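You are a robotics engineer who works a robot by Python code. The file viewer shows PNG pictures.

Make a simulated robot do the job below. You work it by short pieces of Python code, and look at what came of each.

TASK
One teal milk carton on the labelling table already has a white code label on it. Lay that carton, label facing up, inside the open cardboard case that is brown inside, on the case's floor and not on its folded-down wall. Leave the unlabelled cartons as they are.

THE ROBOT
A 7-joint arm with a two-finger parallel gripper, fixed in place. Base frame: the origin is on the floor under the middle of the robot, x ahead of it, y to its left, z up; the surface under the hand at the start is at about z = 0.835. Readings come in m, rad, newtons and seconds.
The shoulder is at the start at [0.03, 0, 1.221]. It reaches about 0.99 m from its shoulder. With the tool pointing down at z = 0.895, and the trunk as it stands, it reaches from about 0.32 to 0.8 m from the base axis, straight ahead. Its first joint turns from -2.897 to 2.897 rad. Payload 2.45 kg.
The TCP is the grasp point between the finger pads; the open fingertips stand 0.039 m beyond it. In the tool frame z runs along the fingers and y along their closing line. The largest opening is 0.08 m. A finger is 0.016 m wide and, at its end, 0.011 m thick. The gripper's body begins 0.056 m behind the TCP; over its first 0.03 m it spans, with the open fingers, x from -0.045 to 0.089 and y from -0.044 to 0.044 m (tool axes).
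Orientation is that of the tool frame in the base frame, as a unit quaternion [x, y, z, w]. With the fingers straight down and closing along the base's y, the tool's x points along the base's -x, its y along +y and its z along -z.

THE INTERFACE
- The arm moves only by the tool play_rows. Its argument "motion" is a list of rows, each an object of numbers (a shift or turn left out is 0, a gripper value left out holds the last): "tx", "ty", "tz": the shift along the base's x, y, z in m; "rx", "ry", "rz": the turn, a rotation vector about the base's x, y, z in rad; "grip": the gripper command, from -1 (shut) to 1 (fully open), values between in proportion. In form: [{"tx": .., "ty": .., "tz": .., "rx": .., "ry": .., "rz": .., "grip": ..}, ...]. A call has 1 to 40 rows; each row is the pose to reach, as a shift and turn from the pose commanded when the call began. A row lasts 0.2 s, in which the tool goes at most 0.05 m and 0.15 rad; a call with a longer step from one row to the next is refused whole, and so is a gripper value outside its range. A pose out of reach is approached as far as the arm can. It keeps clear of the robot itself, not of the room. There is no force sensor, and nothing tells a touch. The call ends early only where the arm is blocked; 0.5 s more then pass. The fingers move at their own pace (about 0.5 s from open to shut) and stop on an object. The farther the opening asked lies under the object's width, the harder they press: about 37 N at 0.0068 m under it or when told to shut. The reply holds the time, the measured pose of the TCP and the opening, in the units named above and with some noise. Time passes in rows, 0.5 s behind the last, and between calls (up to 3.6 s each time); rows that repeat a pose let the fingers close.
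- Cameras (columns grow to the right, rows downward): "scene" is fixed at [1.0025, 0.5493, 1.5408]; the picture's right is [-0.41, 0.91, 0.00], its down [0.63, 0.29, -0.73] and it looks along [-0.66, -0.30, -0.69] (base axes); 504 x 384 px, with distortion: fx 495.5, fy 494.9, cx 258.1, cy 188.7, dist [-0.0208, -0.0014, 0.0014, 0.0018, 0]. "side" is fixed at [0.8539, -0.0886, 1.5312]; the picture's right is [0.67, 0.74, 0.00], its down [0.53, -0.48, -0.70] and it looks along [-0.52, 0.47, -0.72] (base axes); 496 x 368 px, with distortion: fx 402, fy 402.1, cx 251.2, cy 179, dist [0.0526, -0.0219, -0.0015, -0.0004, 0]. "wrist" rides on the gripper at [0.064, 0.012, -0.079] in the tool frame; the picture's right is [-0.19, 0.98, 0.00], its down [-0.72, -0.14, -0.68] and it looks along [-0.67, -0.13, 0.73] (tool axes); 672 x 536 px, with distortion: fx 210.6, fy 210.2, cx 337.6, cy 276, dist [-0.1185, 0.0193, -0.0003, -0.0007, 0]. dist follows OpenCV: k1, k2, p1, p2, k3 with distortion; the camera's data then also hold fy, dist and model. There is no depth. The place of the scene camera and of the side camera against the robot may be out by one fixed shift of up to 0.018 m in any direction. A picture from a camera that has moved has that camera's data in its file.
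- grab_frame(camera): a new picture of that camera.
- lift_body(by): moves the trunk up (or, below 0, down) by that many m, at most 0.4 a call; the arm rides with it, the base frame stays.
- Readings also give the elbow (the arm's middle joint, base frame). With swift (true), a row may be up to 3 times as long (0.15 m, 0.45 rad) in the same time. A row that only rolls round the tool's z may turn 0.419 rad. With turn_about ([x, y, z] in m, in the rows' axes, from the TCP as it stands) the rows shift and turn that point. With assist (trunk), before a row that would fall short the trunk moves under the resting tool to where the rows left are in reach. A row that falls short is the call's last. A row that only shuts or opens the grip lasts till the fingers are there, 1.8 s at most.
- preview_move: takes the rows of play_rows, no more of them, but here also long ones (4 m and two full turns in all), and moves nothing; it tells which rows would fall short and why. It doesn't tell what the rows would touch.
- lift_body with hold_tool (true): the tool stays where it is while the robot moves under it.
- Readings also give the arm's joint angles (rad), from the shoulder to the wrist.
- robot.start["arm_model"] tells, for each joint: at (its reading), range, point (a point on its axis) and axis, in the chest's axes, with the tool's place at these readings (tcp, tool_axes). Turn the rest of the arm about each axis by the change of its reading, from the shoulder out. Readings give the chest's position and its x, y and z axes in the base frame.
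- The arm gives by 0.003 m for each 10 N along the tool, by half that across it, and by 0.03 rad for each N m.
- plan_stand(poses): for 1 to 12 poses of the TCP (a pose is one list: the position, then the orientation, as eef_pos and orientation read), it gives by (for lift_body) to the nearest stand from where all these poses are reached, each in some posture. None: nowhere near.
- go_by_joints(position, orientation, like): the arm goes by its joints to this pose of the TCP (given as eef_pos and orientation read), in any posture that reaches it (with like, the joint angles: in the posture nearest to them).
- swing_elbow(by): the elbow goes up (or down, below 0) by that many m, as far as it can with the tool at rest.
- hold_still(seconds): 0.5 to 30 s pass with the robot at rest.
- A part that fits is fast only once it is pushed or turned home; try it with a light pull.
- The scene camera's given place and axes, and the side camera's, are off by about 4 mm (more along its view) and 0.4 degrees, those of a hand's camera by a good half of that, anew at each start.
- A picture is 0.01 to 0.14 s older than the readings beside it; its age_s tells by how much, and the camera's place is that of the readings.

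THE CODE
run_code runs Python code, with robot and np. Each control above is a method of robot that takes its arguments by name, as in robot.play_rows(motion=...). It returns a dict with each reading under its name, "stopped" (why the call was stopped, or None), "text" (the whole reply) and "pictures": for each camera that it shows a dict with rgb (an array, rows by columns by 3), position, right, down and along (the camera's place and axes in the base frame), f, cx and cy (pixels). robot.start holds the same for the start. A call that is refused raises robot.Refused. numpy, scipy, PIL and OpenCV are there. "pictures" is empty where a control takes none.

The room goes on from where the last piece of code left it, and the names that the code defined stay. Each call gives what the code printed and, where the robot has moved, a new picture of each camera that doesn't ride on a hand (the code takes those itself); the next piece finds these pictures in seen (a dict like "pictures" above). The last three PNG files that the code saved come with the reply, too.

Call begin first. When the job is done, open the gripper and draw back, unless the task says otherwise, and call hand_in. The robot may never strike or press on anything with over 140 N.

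Request:
begin()

```text
The code runs in /workdir/runs/start0.
t: 0.0
eef_pos: [0.3673, 0.3646, 1.0844]
orientation: [0.0, 1.0, 0.001, 0.0]
grip_width: 0.0798
joint angles: [-0.915, 0.513, -0.11, 1.96, 0.086, 0.674, 0.752]
elbow: [0.1768, 0.1834, 1.5559]
trunk travel left (down, up): [-0.25, 0.29]
chest position: [0.0003, 0.0002, 1.2213]
chest axes: [[1.0, 0.0004, -0.0003], [-0.0004, 1.0, -0.0002], [0.0003, 0.0002, 1.0]]
at 0 s; pictures: scene, side
```

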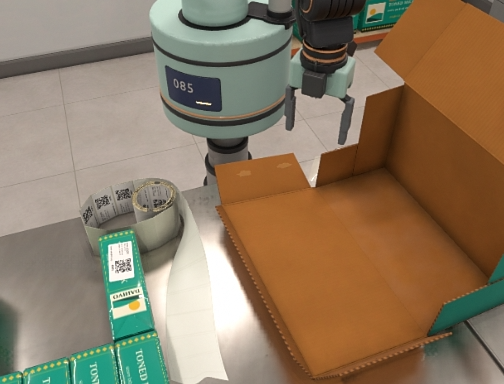

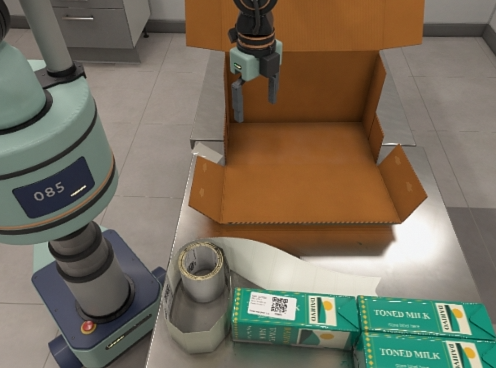

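```python
from PIL import Image
import cv2
print(robot.start.keys())
for k,v in robot.start.items():
    if k!='pictures': print(k, v)
def save(p,name,scale=2):
    im=Image.fromarray(p['rgb']); im=im.resize((im.width*scale,im.height*scale),Image.LANCZOS); im.save(name)
P0={}
for c in ['scene','side','wrist']:
    r=robot.grab_frame(camera=c)
    p=r['pictures'][c]; P0[c]=p
    print(c,{k:v for k,v in p.items() if k!='rgb'})
    save(p,c+'0.png',3 if c!='wrist' else 2)
```

```text
dict_keys(['stopped', 'text', 't', 'eef_pos', 'orientation', 'grip_width', 'joint angles', 'elbow', 'trunk travel left (down, up)', 'chest position', 'chest axes', 'pictures', 'arm_model'])
stopped None
text t: 0.0
eef_pos: [0.3673, 0.3646, 1.0844]
orientation: [0.0, 1.0, 0.001, 0.0]
grip_width: 0.0798
joint angles: [-0.915, 0.513, -0.11, 1.96, 0.086, 0.674, 0.752]
elbow: [0.1768, 0.1834, 1.5559]
trunk travel left (down, up): [-0.25, 0.29]
chest position: [0.0003, 0.0002, 1.2213]
chest axes: [[1.0, 0.0004, -0.0003], [-0.0004, 1.0, -0.0002], [0.0003, 0.0002, 1.0]]
t 0.0
eef_pos [0.3673, 0.3646, 1.0844]
orientation [0.0, 1.0, 0.001, 0.0]
grip_width 0.0798
joint angles [-0.915, 0.513, -0.11, 1.96, 0.086, 0.674, 0.752]
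elbow [0.1768, 0.1834, 1.5559]
trunk travel left (down, up) [-0.25, 0.29]
chest position [0.0003, 0.0002, 1.2213]
chest axes [[1.0, 0.0004, -0.0003], [-0.0004, 1.0, -0.0002], [0.0003, 0.0002, 1.0]]
arm_model {'at': [-0.9149, 0.51278, -0.10943, 1.95966, 0.08604, 0.6737, 0.75189], 'range': [[-2.86234, 2.86234], [-1.46608, 2.05949], [-2.56563, 2.56563], [0.03491, 2.56563], [-2.86234, 2.86234], [-2.00713, 2.00713], [-3.00197, 3.00197]], 'point': [[0.0297, -0.0002, -0.1728], [0.0297, -0.0002, 0.0003], [0.066, 0.0471, 0.1063], [0.1752, 0.182, 0.3345], [0.25, 0.2565, 0.2655], [0.366, 0.3651, 0.0666], [0.366, 0.3651, -0.0034]], 'axis': [[0.0003, 0.0002, -1.0], [-0.7925, 0.6098, -0.0001], [0.2989, 0.3886, 0.8716], [-0.7297, 0.6816, -0.0537], [0.4557, 0.4264, -0.7814], [-0.6833, 0.7302, 0.0], [0.0002, 0.0002, -1.0]], 'slides': [False, False, False, False, False, False, False], 'tcp': [0.366, 0.3651, -0.1371], 'tool_axes': [[-1.0, -0.0004, -0.0002], [-0.0004, 1.0, 0.0002], [0.0002, 0.0002, -1.0]]}
scene {'position': array([1.0025, 0.5493, 1.5408]), 'right': array([-0.4147,  0.91  ,  0.    ]), 'down': array([ 0.6266,  0.2855, -0.7252]), 'along': array([-0.6599, -0.3007, -0.6886]), 'f': 495.5, 'cx': 258.1, 'cy': 188.7, 'fy': 494.9, 'dist': array([-0.0208, -0.0014,  0.0014,  0.0018,  0.    ]), 'model': 'radial', 'age_s': 0.111}
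side {'position': array([ 0.8539, -0.0886,  1.5312]), 'right': array([0.6724, 0.7402, 0.    ]), 'down': array([ 0.5307, -0.4821, -0.6971]), 'along': array([-0.516 ,  0.4687, -0.717 ]), 'f': 402.0, 'cx': 251.2, 'cy': 179.0, 'fy': 402.1, 'dist': array([ 0.0526, -0.0219, -0.0015, -0.0004,  0.    ]), 'model': 'radial', 'age_s': 0.131}
wrist {'position': array([0.3032, 0.3784, 1.1609]), 'right': array([0.1919, 0.9814, 0.    ]), 'down': array([ 0.7175, -0.1404,  0.6823]), 'along': array([ 0.6696, -0.1309, -0.7311]), 'f': 210.6, 'cx': 337.6, 'cy': 276.0, 'fy': 210.2, 'dist': array([-0.1185,  0.0193, -0.0003, -0.0007,  0.    ]), 'model': 'radial', 'age_s': 0.127}
at 0 s; pictures: scene0.png, side0.png, wrist0.png
```

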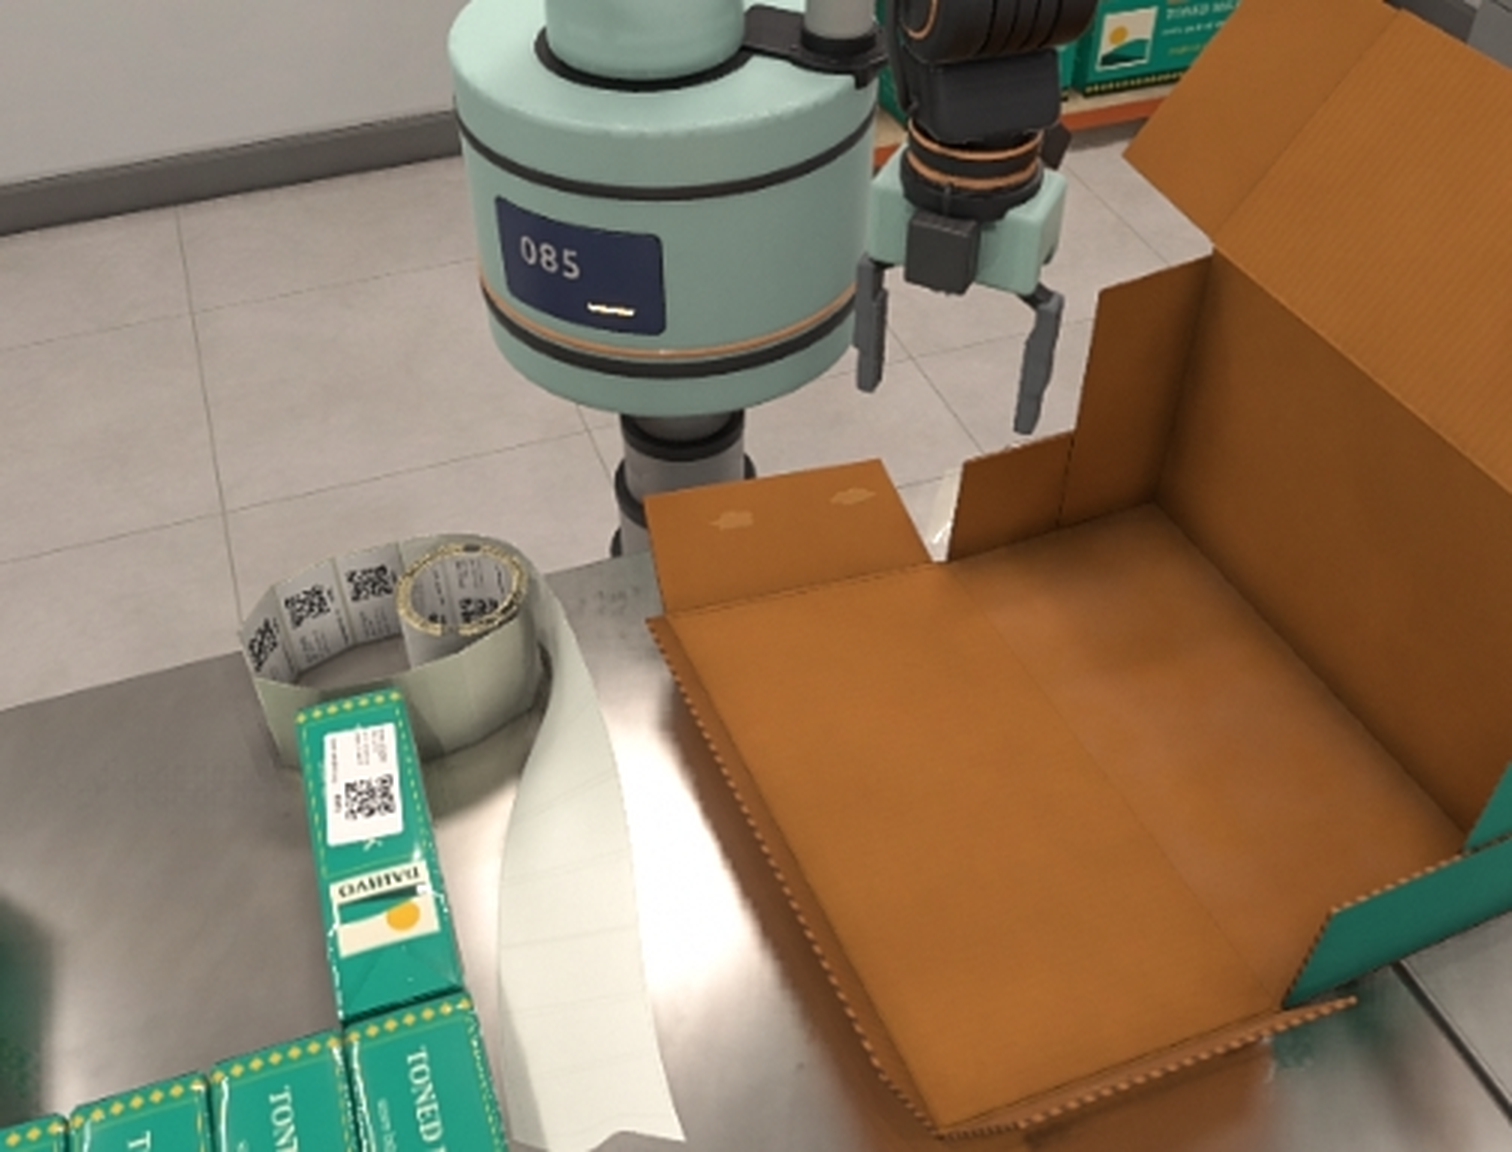

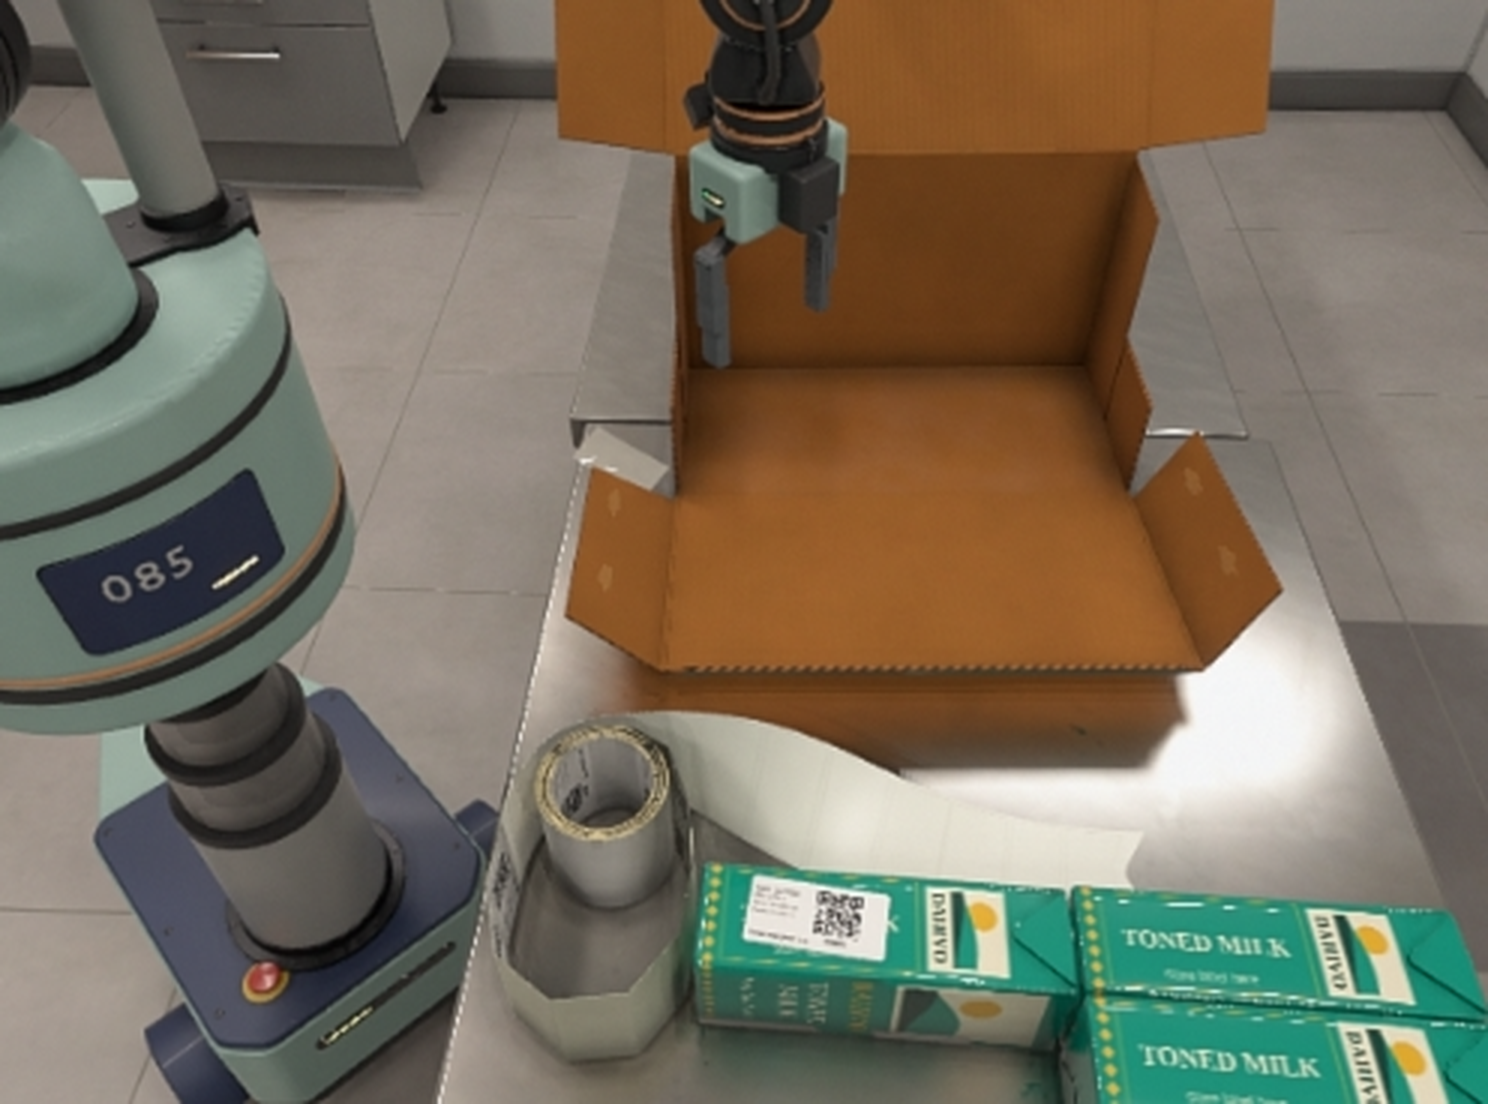

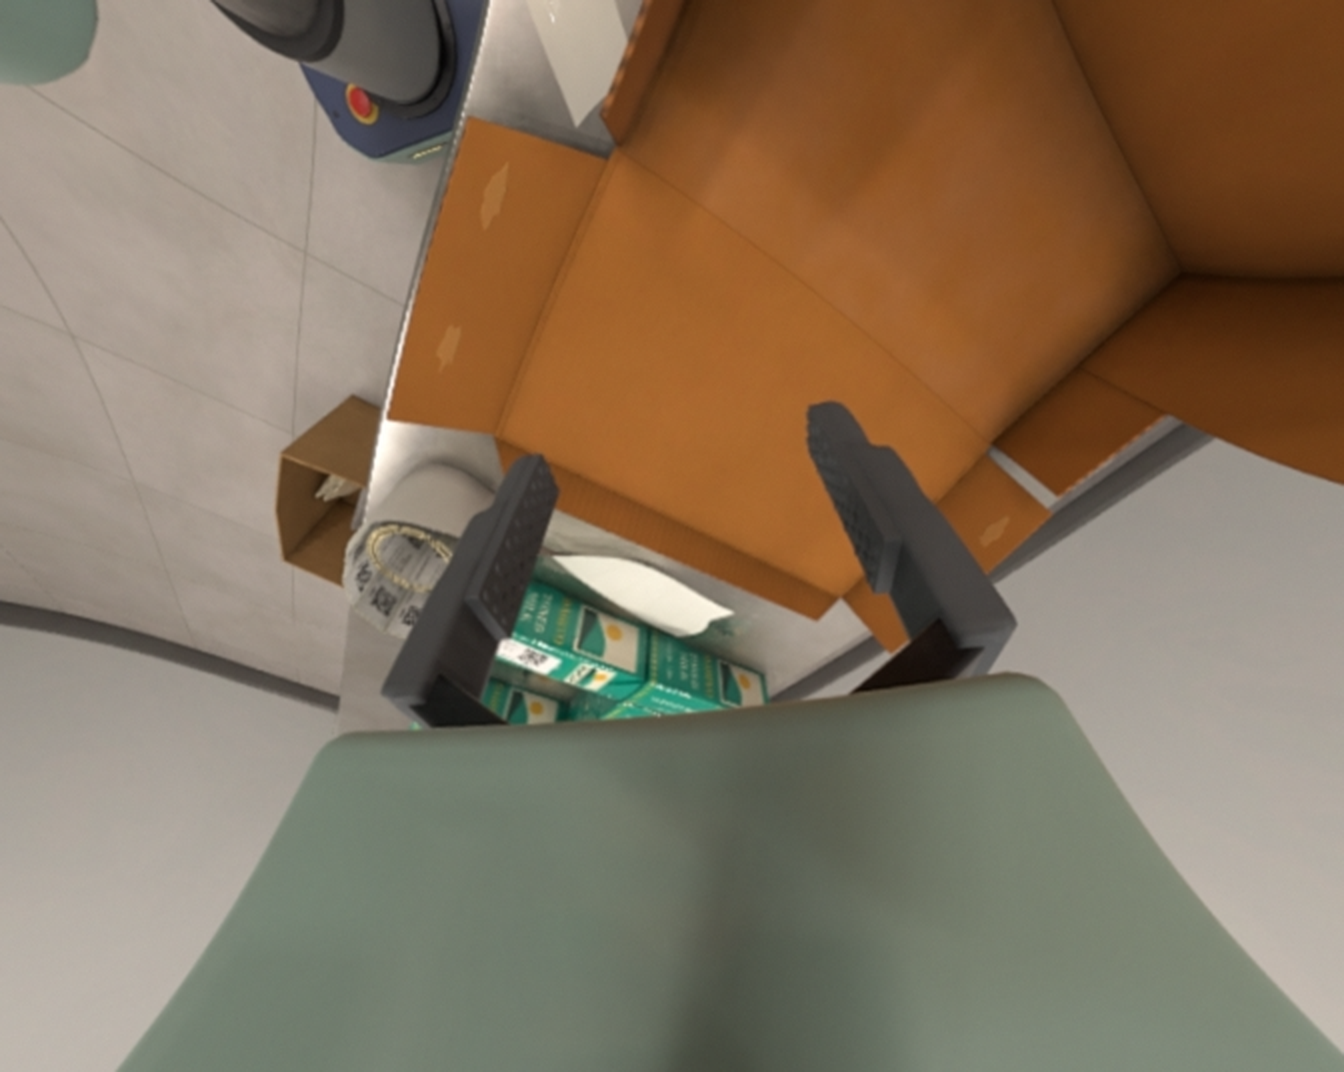

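```python
from scipy.spatial.transform import Rotation as R
def KD(p):
    return np.array([[p['f'],0,p['cx']],[0,p['fy'],p['cy']],[0,0,1.]]), np.array(p['dist'],float)
def RM(p): return np.array([p['right'],p['down'],p['along']],float)
def ray(p,uv,s=1):
    K,D=KD(p)
    u=(np.array(uv,float)+0.5)/s-0.5
    n=cv2.undistortPointsIter(u.reshape(1,1,2),K,D,None,None,(cv2.TERM_CRITERIA_COUNT|cv2.TERM_CRITERIA_EPS,100,1e-9)).ravel()
    d=RM(p).T@np.array([n[0],n[1],1]); return np.array(p['position'],float), d/np.linalg.norm(d)
def proj(p,X,s=1):
    K,D=KD(p); X=np.atleast_2d(np.array(X,float))
    Xc=(X-p['position'])@RM(p).T
    uv,_=cv2.projectPoints(Xc,np.zeros(3),np.zeros(3),K,D)
    return (uv.reshape(-1,2)+0.5)*s-0.5
def tri(rays):
    A=np.zeros((3,3));b=np.zeros(3)
    for o,d in rays:
        M=np.eye(3)-np.outer(d,d);A+=M;b+=M@o
    X=np.linalg.solve(A,b)
    return X,[float(np.linalg.norm(np.cross(X-o,d))) for o,d in rays]
def onz(r,z):
    o,d=r; return o+d*(z-o[2])/d[2]
np.set_printoptions(precision=4,suppress=True)
pts={'c_label_near':((298,712),(697,965)),'c_label_far':((400,689),(706,864)),'c_top_far':((462,993),(1068,888)),'c_top_near':((342,1020),(1078,990)),
'lab1':((322,731),(741,942)),'lab2':((391,720),(750,877)),'lab3':((403,831),(889,892)),'lab4':((330,845),(885,961)),
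'case_backL':((1155,502),(690,368)),'case_backR':((1465,848),(1087,366)),'foldL':((945,565),(677,495)),'foldR':((1283,1005),(1131,495)),
'wall_endL':((668,615),(665,655)),'wall_endR':((940,1125),(1200,660)),'back_topL':((1213,250),(675,154)),
'flapL1':((881,459),(594,468)),'flapL2':((645,495),(566,616)),'flapR1':((1355,1000),(1198,433)),
'tipL':((869,390),(716,365)),'tipR':((1025,432),(818,310)),'rolltop':((463,588),(603,782))}
T={}
for k,(a,b) in pts.items():
    X,e=tri([ray(P0['scene'],a,3),ray(P0['side'],b,3)]);T[k]=X;print(k,X,np.round(e,4))
```

```text
c_label_near [0.6201 0.0814 0.9129] [0.0018 0.0018]
c_label_far [0.58   0.1229 0.9122] [0.0003 0.0003]
c_top_far [0.7273 0.2617 0.9131] [0.0008 0.0008]
c_top_near [0.7648 0.219  0.9143] [0.0008 0.0008]
lab1 [0.6284 0.1055 0.9177] [0.0015 0.0015]
lab2 [0.6041 0.1345 0.9164] [0.0005 0.0005]
lab3 [0.6635 0.1845 0.9174] [0.0003 0.0003]
lab4 [0.6874 0.155  0.9166] [0.001 0.001]
case_backL [0.1581 0.4635 0.8429] [0.0008 0.0008]
case_backR [0.4246 0.6883 0.8852] [0.0036 0.0036]
foldL [0.2785 0.3482 0.84  ] [0.0015 0.0015]
foldR [0.5292 0.6219 0.845 ] [0.0016 0.0016]
wall_endL [0.4293 0.2158 0.877 ] [0.0037 0.0037]
wall_endR [0.6761 0.4856 0.8768] [0.0016 0.0016]
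back_topL [0.1537 0.4631 1.0501] [0.0028 0.0028]
flapL1 [0.2531 0.2874 0.8924] [0.0002 0.0002]
flapL2 [0.3783 0.1721 0.9155] [0.0012 0.0012]
flapR1 [0.5567 0.6457 0.913 ] [0.0003 0.0003]
tipL [0.3686 0.3187 1.0409] [0.0014 0.0014]
tipR [0.3706 0.41   1.0422] [0.0012 0.0012]
rolltop [0.4984 0.112  0.9147] [0.0009 0.0009]
at 0 s; pictures: none, as the robot has not moved
```

```python
for k,(a,b) in {'lidflapL':((1124,155),(558,133))}.items():
    print(k,tri([ray(P0['scene'],a,3),ray(P0['side'],b,3)]))
R0=R.from_quat([0,1,0,0])
def Rdown(deg): return R.from_euler('z',deg,degrees=True)*R0
cmd={'p':np.array(robot.start['eef_pos'],float),'R':R.from_quat(robot.start['orientation'])}
def rows_to(p,Rt=None,step=0.03,astep=0.1,grip=None,ease=True,hold=1):
    p=np.array(p,float); Rt=cmd['R'] if Rt is None else Rt
    d=p-cmd['p']; rv=(Rt*cmd['R'].inv()).as_rotvec()
    k=1.5 if ease else 1
    n=max(1,int(np.ceil(k*np.linalg.norm(d)/step)),int(np.ceil(k*np.linalg.norm(rv)/astep)))
    rows=[]
    for i in list(range(1,n+1))+[n]*hold:
        s=i/n
        if ease: s=3*s*s-2*s**3
        r=dict(zip(['tx','ty','tz','rx','ry','rz'],map(float,np.r_[d*s,rv*s])))
        if grip is not None: r['grip']=grip
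        rows.append(r)
    return rows,p,Rt
def show(r):
    print({k:r[k] for k in ['stopped','t','eef_pos','orientation','grip_width','joint angles','elbow','chest position']})
def move(p,Rt=None,**kw):
    rows,p,Rt=rows_to(p,Rt,**kw)
    r=robot.play_rows(motion=rows); show(r)
    if r['stopped']:
        print(r['text']); cmd['p']=np.array(r['eef_pos']); cmd['R']=R.from_quat(r['orientation'])
    else:
        cmd['p']=p; cmd['R']=Rt
    return r
def grab(c): return robot.grab_frame(camera=c)['pictures'][c]
rows,_,_=rows_to([0.66,0.16,1.08],Rdown(43.4))
print(len(rows)); print(robot.preview_move(motion=rows)['text'])
```

```text
lidflapL (array([0.1033, 0.3892, 1.074 ]), [0.0025192008851253607, 0.002519200885125279])
19
every row is in reach
at 0 s; pictures: scene, side
```

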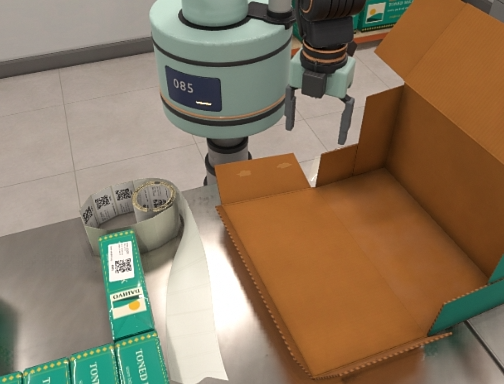

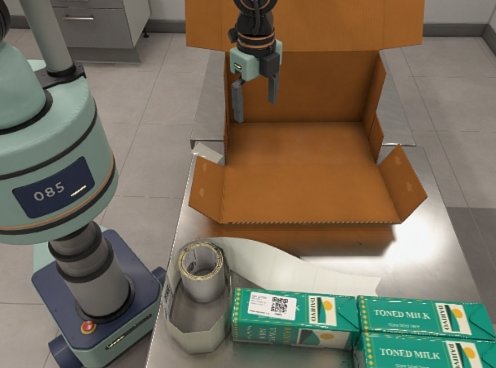

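```python
r=move([0.66,0.16,1.08],Rdown(43.4))
W1=grab('wrist'); save(W1,'w1.png',2)
```

```text
{'stopped': None, 't': 4.0, 'eef_pos': [0.6602, 0.161, 1.0799], 'orientation': [-0.37, 0.929, 0.0, -0.002], 'grip_width': 0.0798, 'joint angles': [-0.206, 0.819, 0.072, 1.377, -0.065, 0.953, -0.463], 'elbow': [0.3459, 0.0682, 1.47], 'chest position': [0.0006, 0.0002, 1.2213]}
at 4 s; pictures: scene, side, w1.png
```

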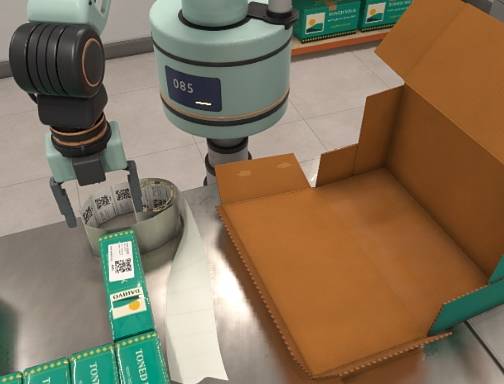

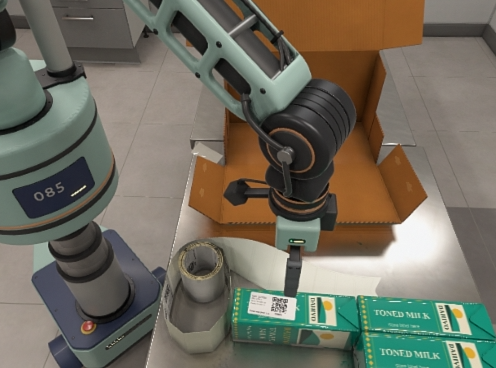

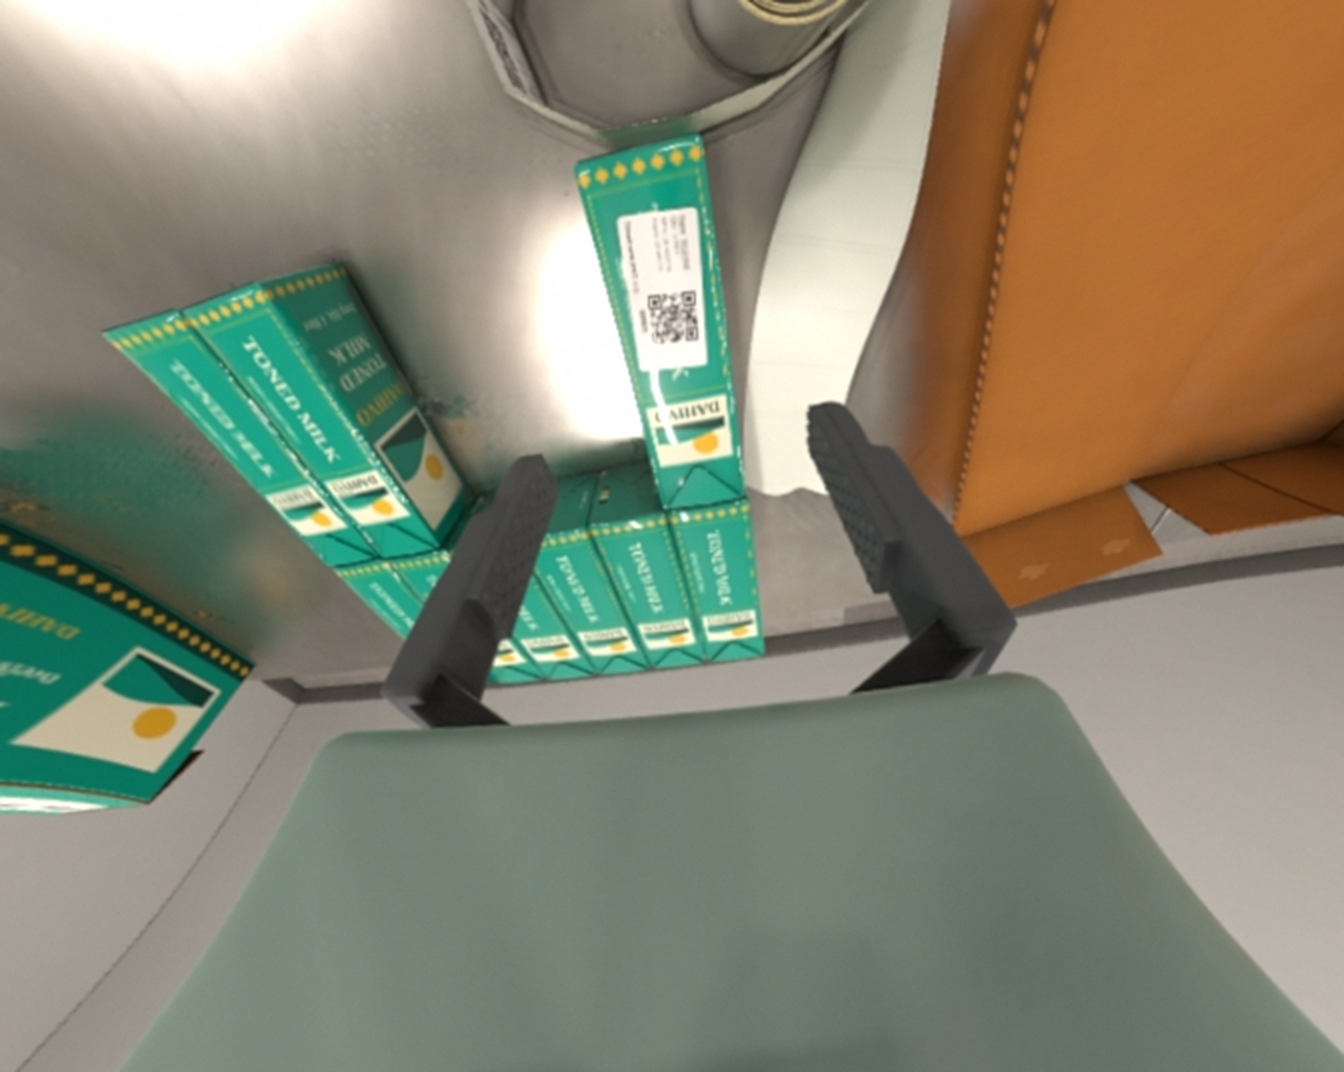

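```python
wp={'c_label_near':(576,163),'c_label_far':(702,135),'c_top_far':(745,497),'c_top_near':(664,510),'lab1':(617,215),'lab2':(697,208),'lab3':(707,365),'lab4':(641,372)}
for k,uv in wp.items():
    a,b=pts[k]
    X,e=tri([ray(P0['scene'],a,3),ray(P0['side'],b,3),ray(W1,uv,2)])
    print(k,X,np.round(e,4),'wrist on z=.917',onz(ray(W1,uv,2),0.917))
def crop(p,box,name,s=6):
    im=Image.fromarray(p['rgb']).crop(box); im.resize((im.width*s,im.height*s),Image.BICUBIC).save(name)
crop(W1,(250,40,420,290),'cw.png',5)
crop(P0['side'],(200,260,400,368),'cs.png',7)
crop(P0['scene'],(70,210,200,360),'cc.png',7)
```

```text
c_label_near [0.6177 0.0806 0.9103] [0.0013 0.0034 0.0025] wrist on z=.917 [0.615  0.0814 0.917 ]
c_label_far [0.5782 0.123  0.9108] [0.0011 0.0015 0.002 ] wrist on z=.917 [0.5769 0.1236 0.917 ]
c_top_far [0.726  0.2619 0.9109] [0.0018 0.0012 0.0016] wrist on z=.917 [0.7213 0.2585 0.917 ]
c_top_near [0.7644 0.2187 0.9133] [0.0007 0.0011 0.0007] wrist on z=.917 [0.7614 0.2166 0.917 ]
lab1 [0.6262 0.1058 0.9152] [0.0018 0.0027 0.0025] wrist on z=.917 [0.6238 0.107  0.917 ]
lab2 [0.603  0.1355 0.9156] [0.0014 0.0014 0.0024] wrist on z=.917 [0.6015 0.1373 0.917 ]
lab3 [0.6624 0.1843 0.9159] [0.001  0.001  0.0011] wrist on z=.917 [0.6609 0.1839 0.917 ]
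lab4 [0.6863 0.1549 0.9148] [0.0009 0.0018 0.0012] wrist on z=.917 [0.6843 0.1545 0.917 ]
at 4 s; pictures: cw.png, cs.png, cc.png
```

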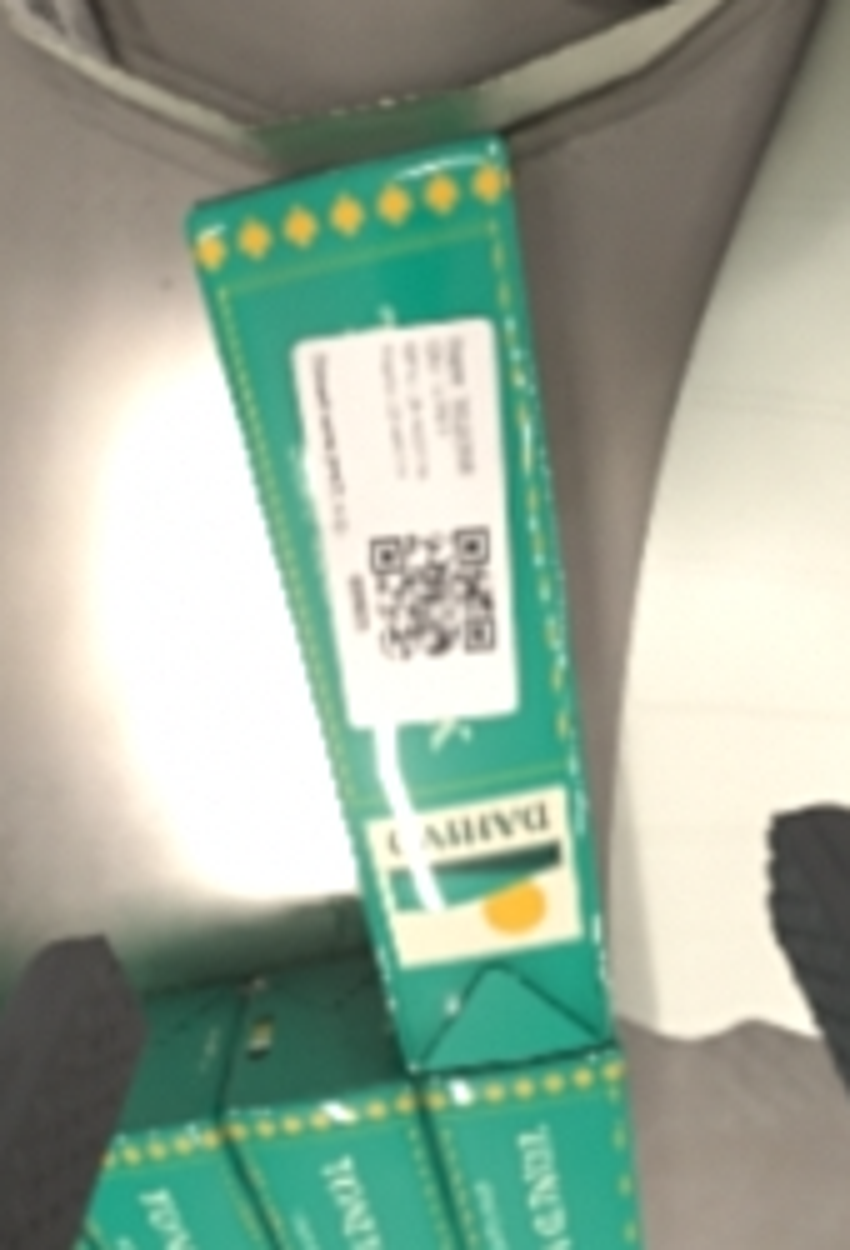

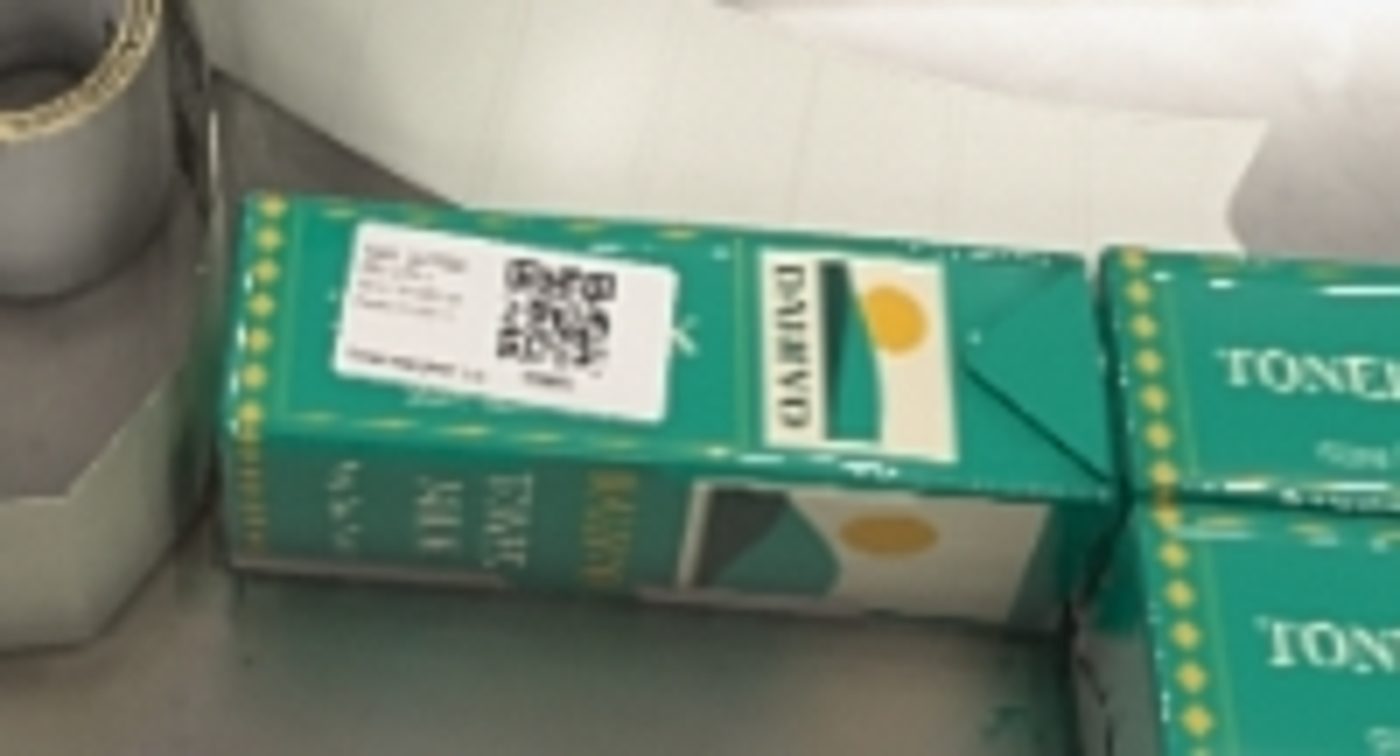

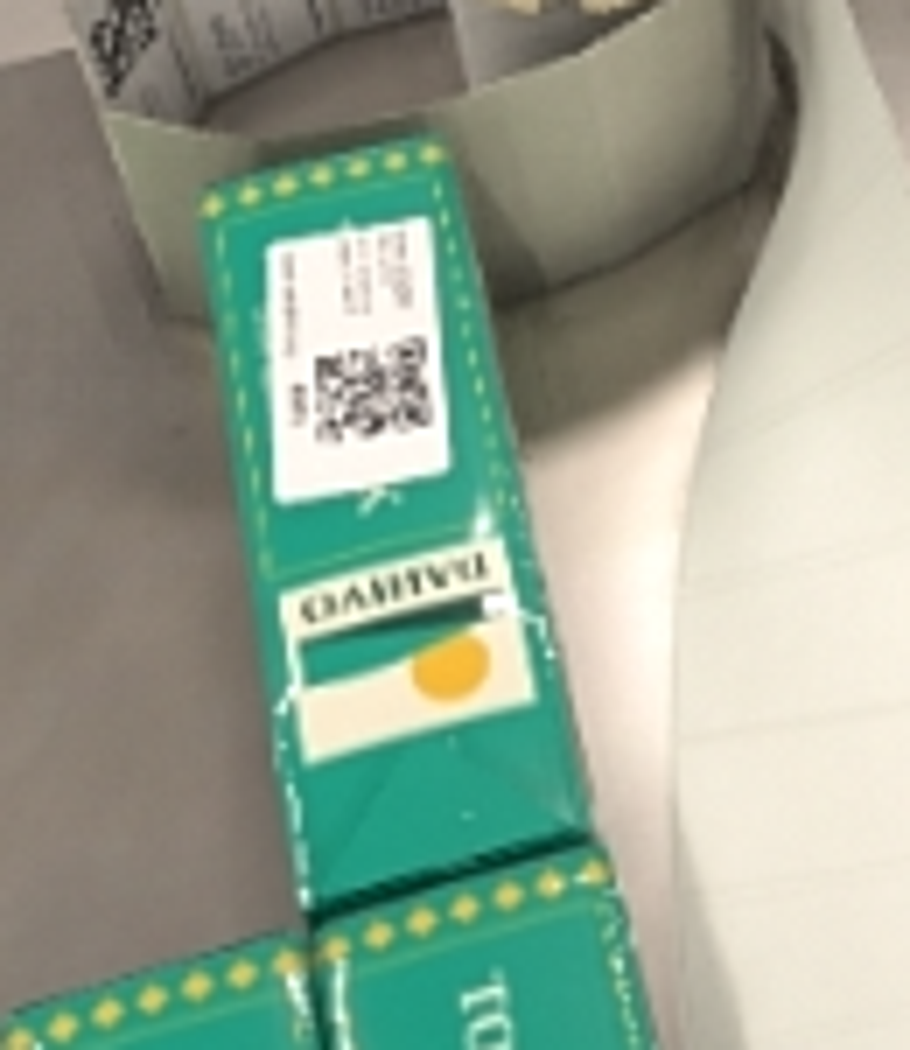

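```python
C=np.array([0.6713,0.1711]); 
r=move([*C,0.975],Rdown(43.2),step=0.02)
W2=grab('wrist'); 
corn=np.array([[0.6177,0.0806,0.913],[0.5782,0.123,0.913],[0.726,0.2619,0.913],[0.7644,0.2187,0.913]])
im=cv2.resize(W2['rgb'],None,fx=2,fy=2,interpolation=cv2.INTER_CUBIC)
for i in range(4):
    for s in np.linspace(0,1,12):
        q=proj(W2,corn[i]*(1-s)+corn[(i+1)%4]*s,2)[0]
        cv2.circle(im,tuple(int(round(x)) for x in q),2,(255,0,0),-1)
Image.fromarray(im).save('w2.png')
save(grab('scene'),'s.png',3); save(grab('side'),'d.png',3)
```

```text
{'stopped': None, 't': 6.7, 'eef_pos': [0.6696, 0.1711, 0.9734], 'orientation': [-0.369, 0.93, -0.001, -0.002], 'grip_width': 0.0798, 'joint angles': [-0.223, 1.004, 0.066, 1.325, -0.077, 0.817, -0.445], 'elbow': [0.3828, 0.0837, 1.4076], 'chest position': [0.0003, 0.0001, 1.2213]}
at 7 s; pictures: scene, side, w2.png, s.png, d.png
```

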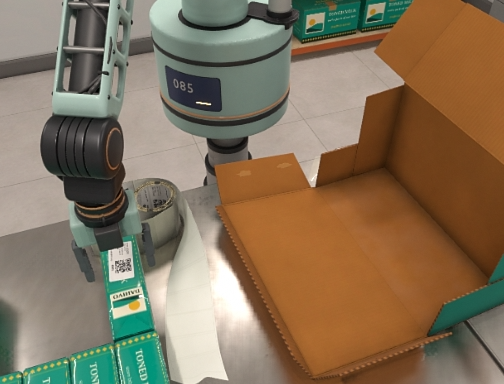

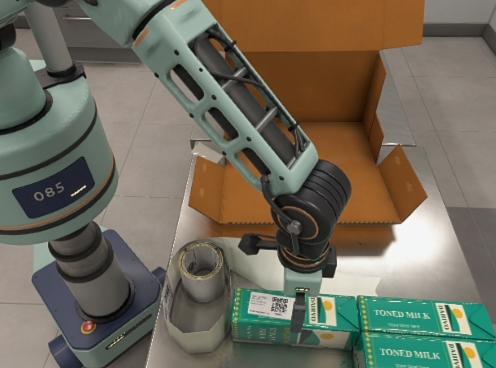

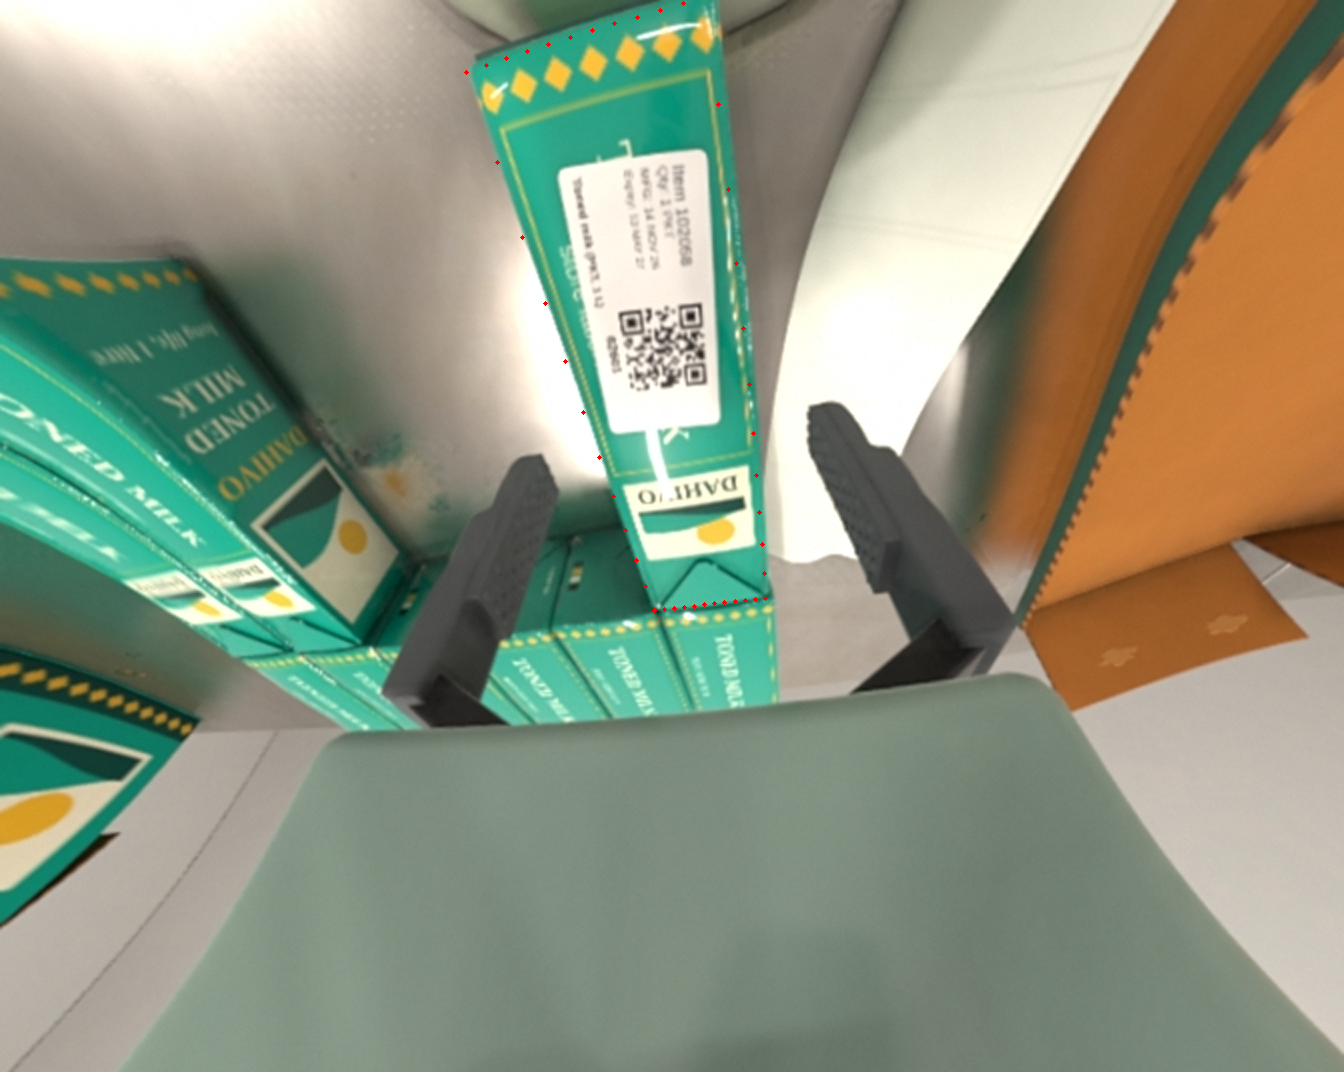

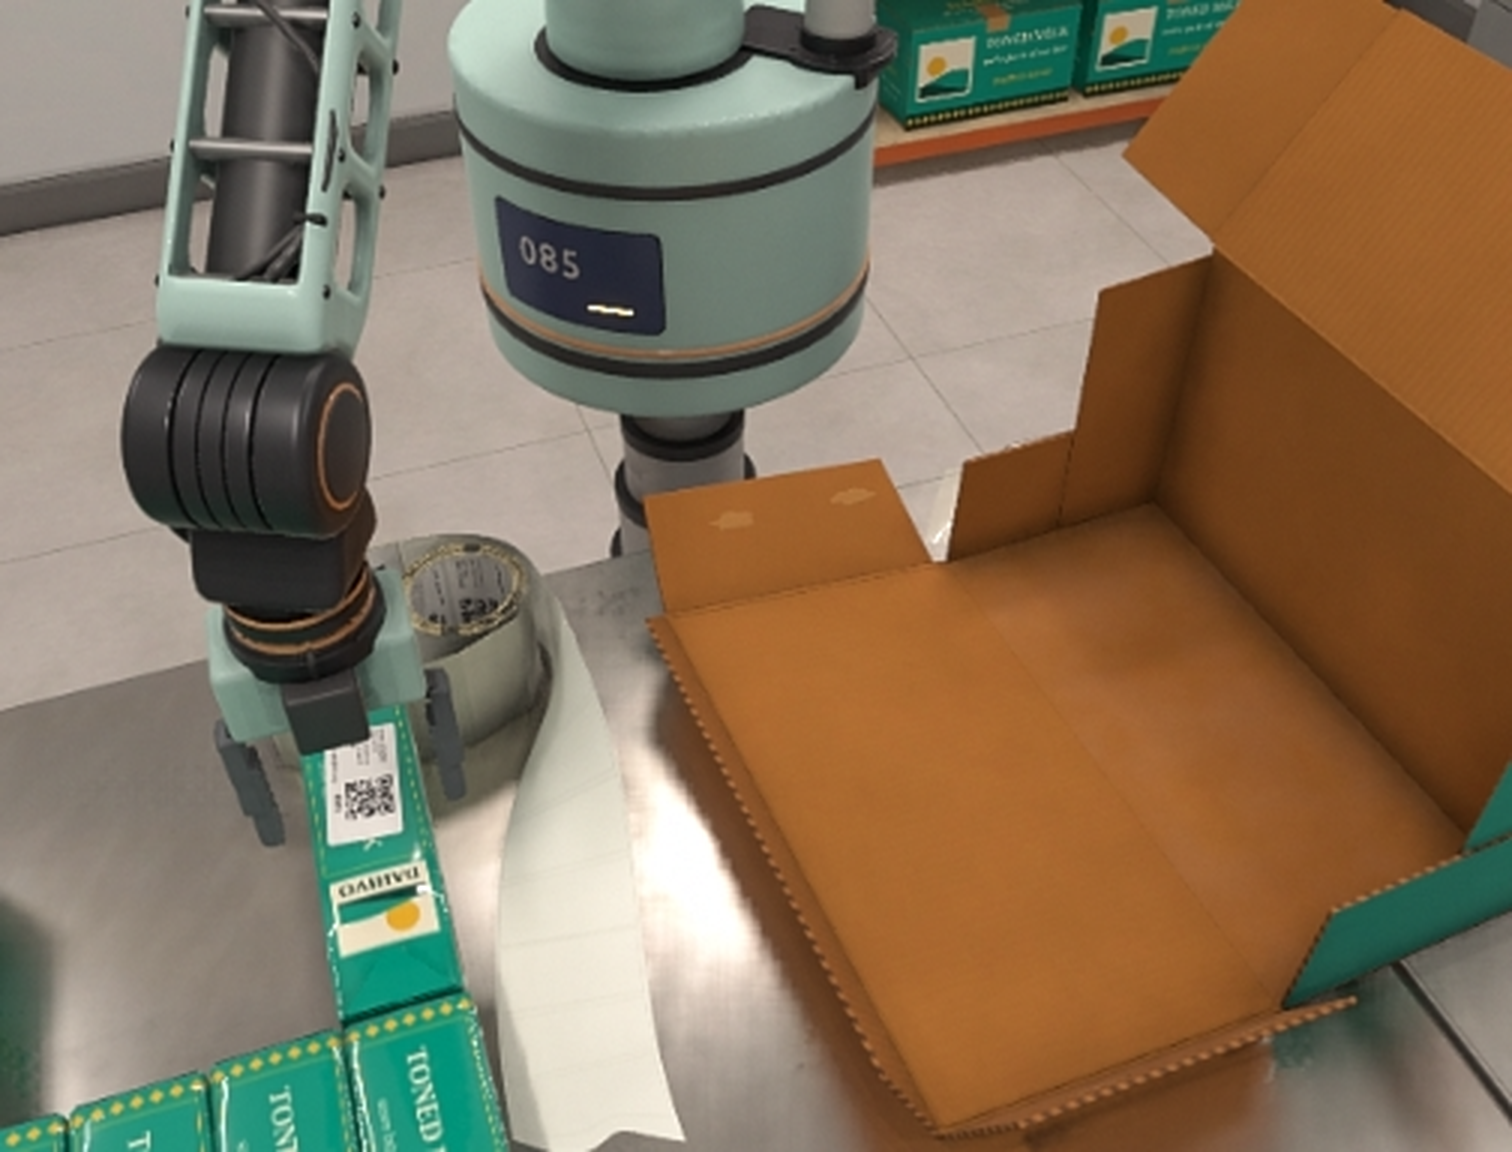

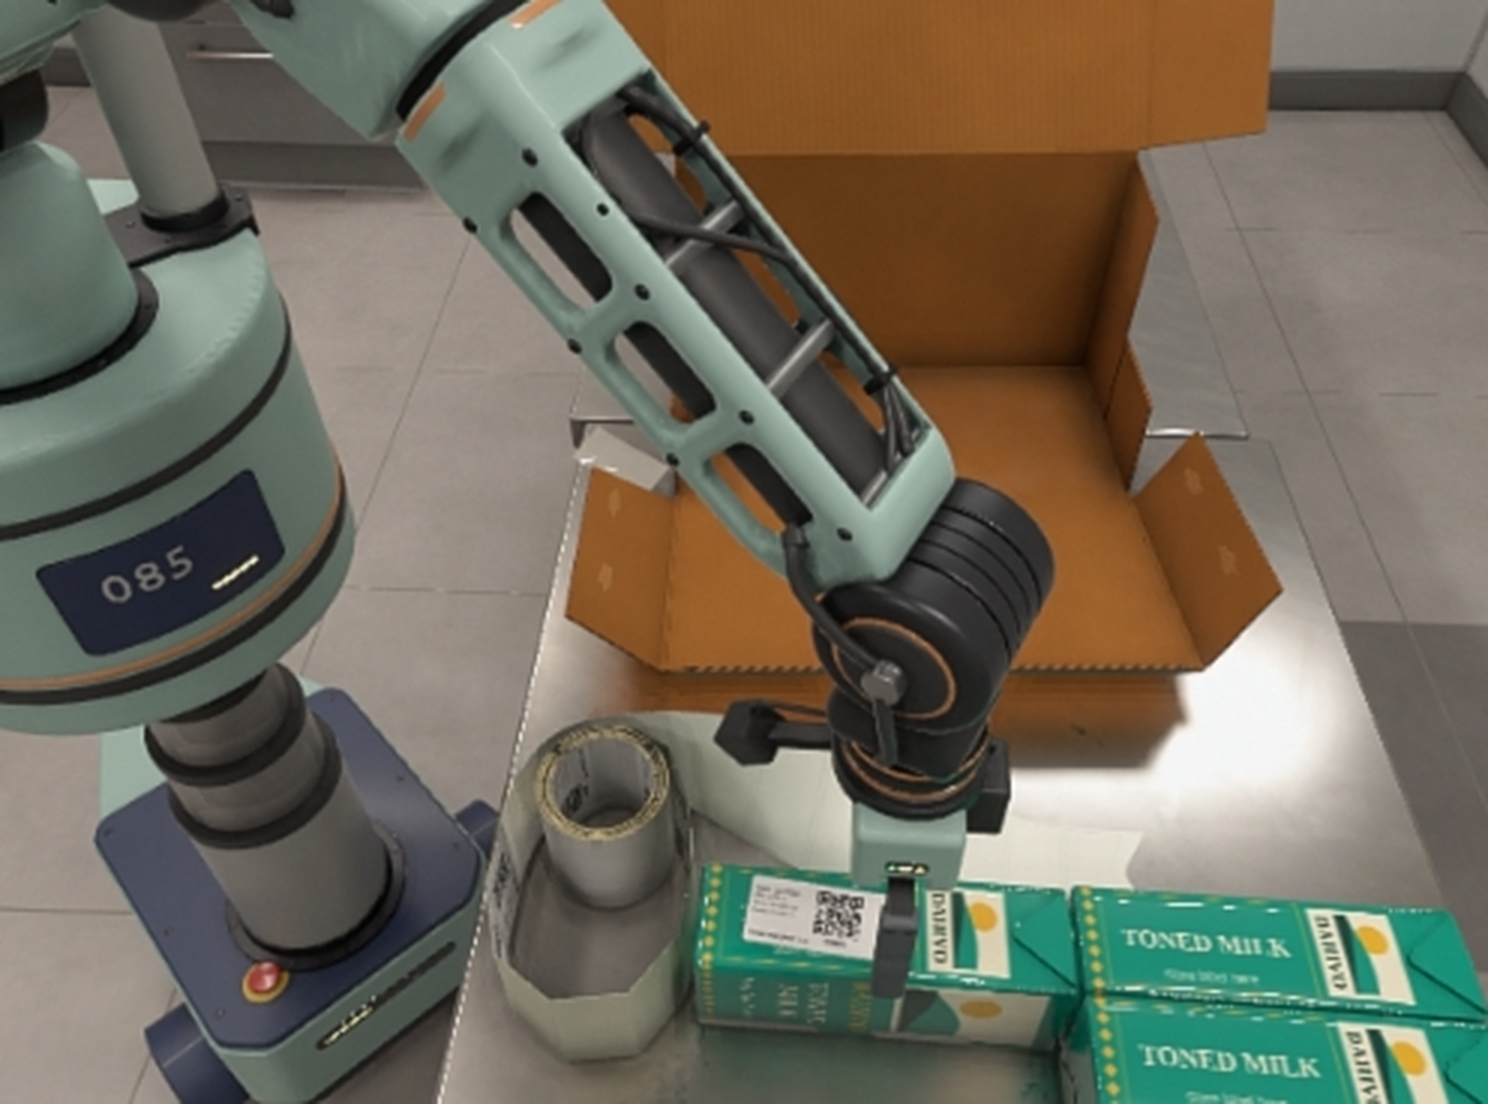

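```python
zf=0.84
for k in ['case_backL','case_backR','foldL','foldR']:
    print(k,onz(ray(P0['scene'],pts[k][0],3),zf),onz(ray(P0['side'],pts[k][1],3),zf))
W0=P0['wrist']
for k,uv in {'foldL':(617,150),'foldR':(990,445),'case_backR':(1180,273)}.items():
    rs=[ray(W0,uv,2),ray(P0['side'],pts[k][1],3)]
    if k!='case_backR': rs.append(ray(P0['scene'],pts[k][0],3))
    print(k,onz(rs[0],zf),tri(rs))
def rel(p,Rt):
    return dict(zip(['tx','ty','tz','rx','ry','rz'],map(float,np.r_[np.array(p)-cmd['p'],(Rt*cmd['R'].inv()).as_rotvec()])))
print(robot.preview_move(motion=[rel([*C,0.889],Rdown(43.2)),rel([*C,1.04],Rdown(43.2)),rel([0.35,0.535,1.04],Rdown(47.5)),rel([0.35,0.535,0.89],Rdown(47.5))])['text'])
r=move([*C,0.889],Rdown(43.2),step=0.012,hold=2)
W3=grab('wrist'); save(W3,'w3.png',2)
crop(grab('scene'),(40,190,240,384),'s.png',5); crop(grab('side'),(180,220,420,368),'d.png',5)
```

```text
case_backL [0.1558 0.4631 0.84  ] [0.1541 0.4663 0.84  ]
case_backR [0.3797 0.6991 0.84  ] [0.3991 0.7388 0.84  ]
foldL [0.2807 0.3482 0.84  ] [0.2766 0.3491 0.84  ]
foldR [0.5238 0.6229 0.84  ] [0.5286 0.6259 0.84  ]
foldL [0.2738 0.3494 0.84  ] (array([0.275 , 0.3488, 0.8371]), [0.0014938734566701448, 0.0017588395817711687, 0.0025803481893797104])
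foldR [0.5216 0.6233 0.84  ] (array([0.525 , 0.6249, 0.8389]), [0.002134137472842697, 0.0037268884703530805, 0.002550937040527717])
case_backR [0.3952 0.7335 0.84  ] (array([0.397 , 0.7412, 0.8356]), [0.0018710042255596492, 0.0018710042255596412])
every row is in reach
{'stopped': None, 't': 9.4, 'eef_pos': [0.6702, 0.172, 0.8891], 'orientation': [-0.37, 0.929, 0.0, -0.002], 'grip_width': 0.0798, 'joint angles': [-0.227, 1.154, 0.061, 1.272, -0.086, 0.721, -0.442], 'elbow': [0.4073, 0.0915, 1.3482], 'chest position': [0.0005, 0.0001, 1.2213]}
at 9 s; pictures: scene, side, w3.png, s.png, d.png
```

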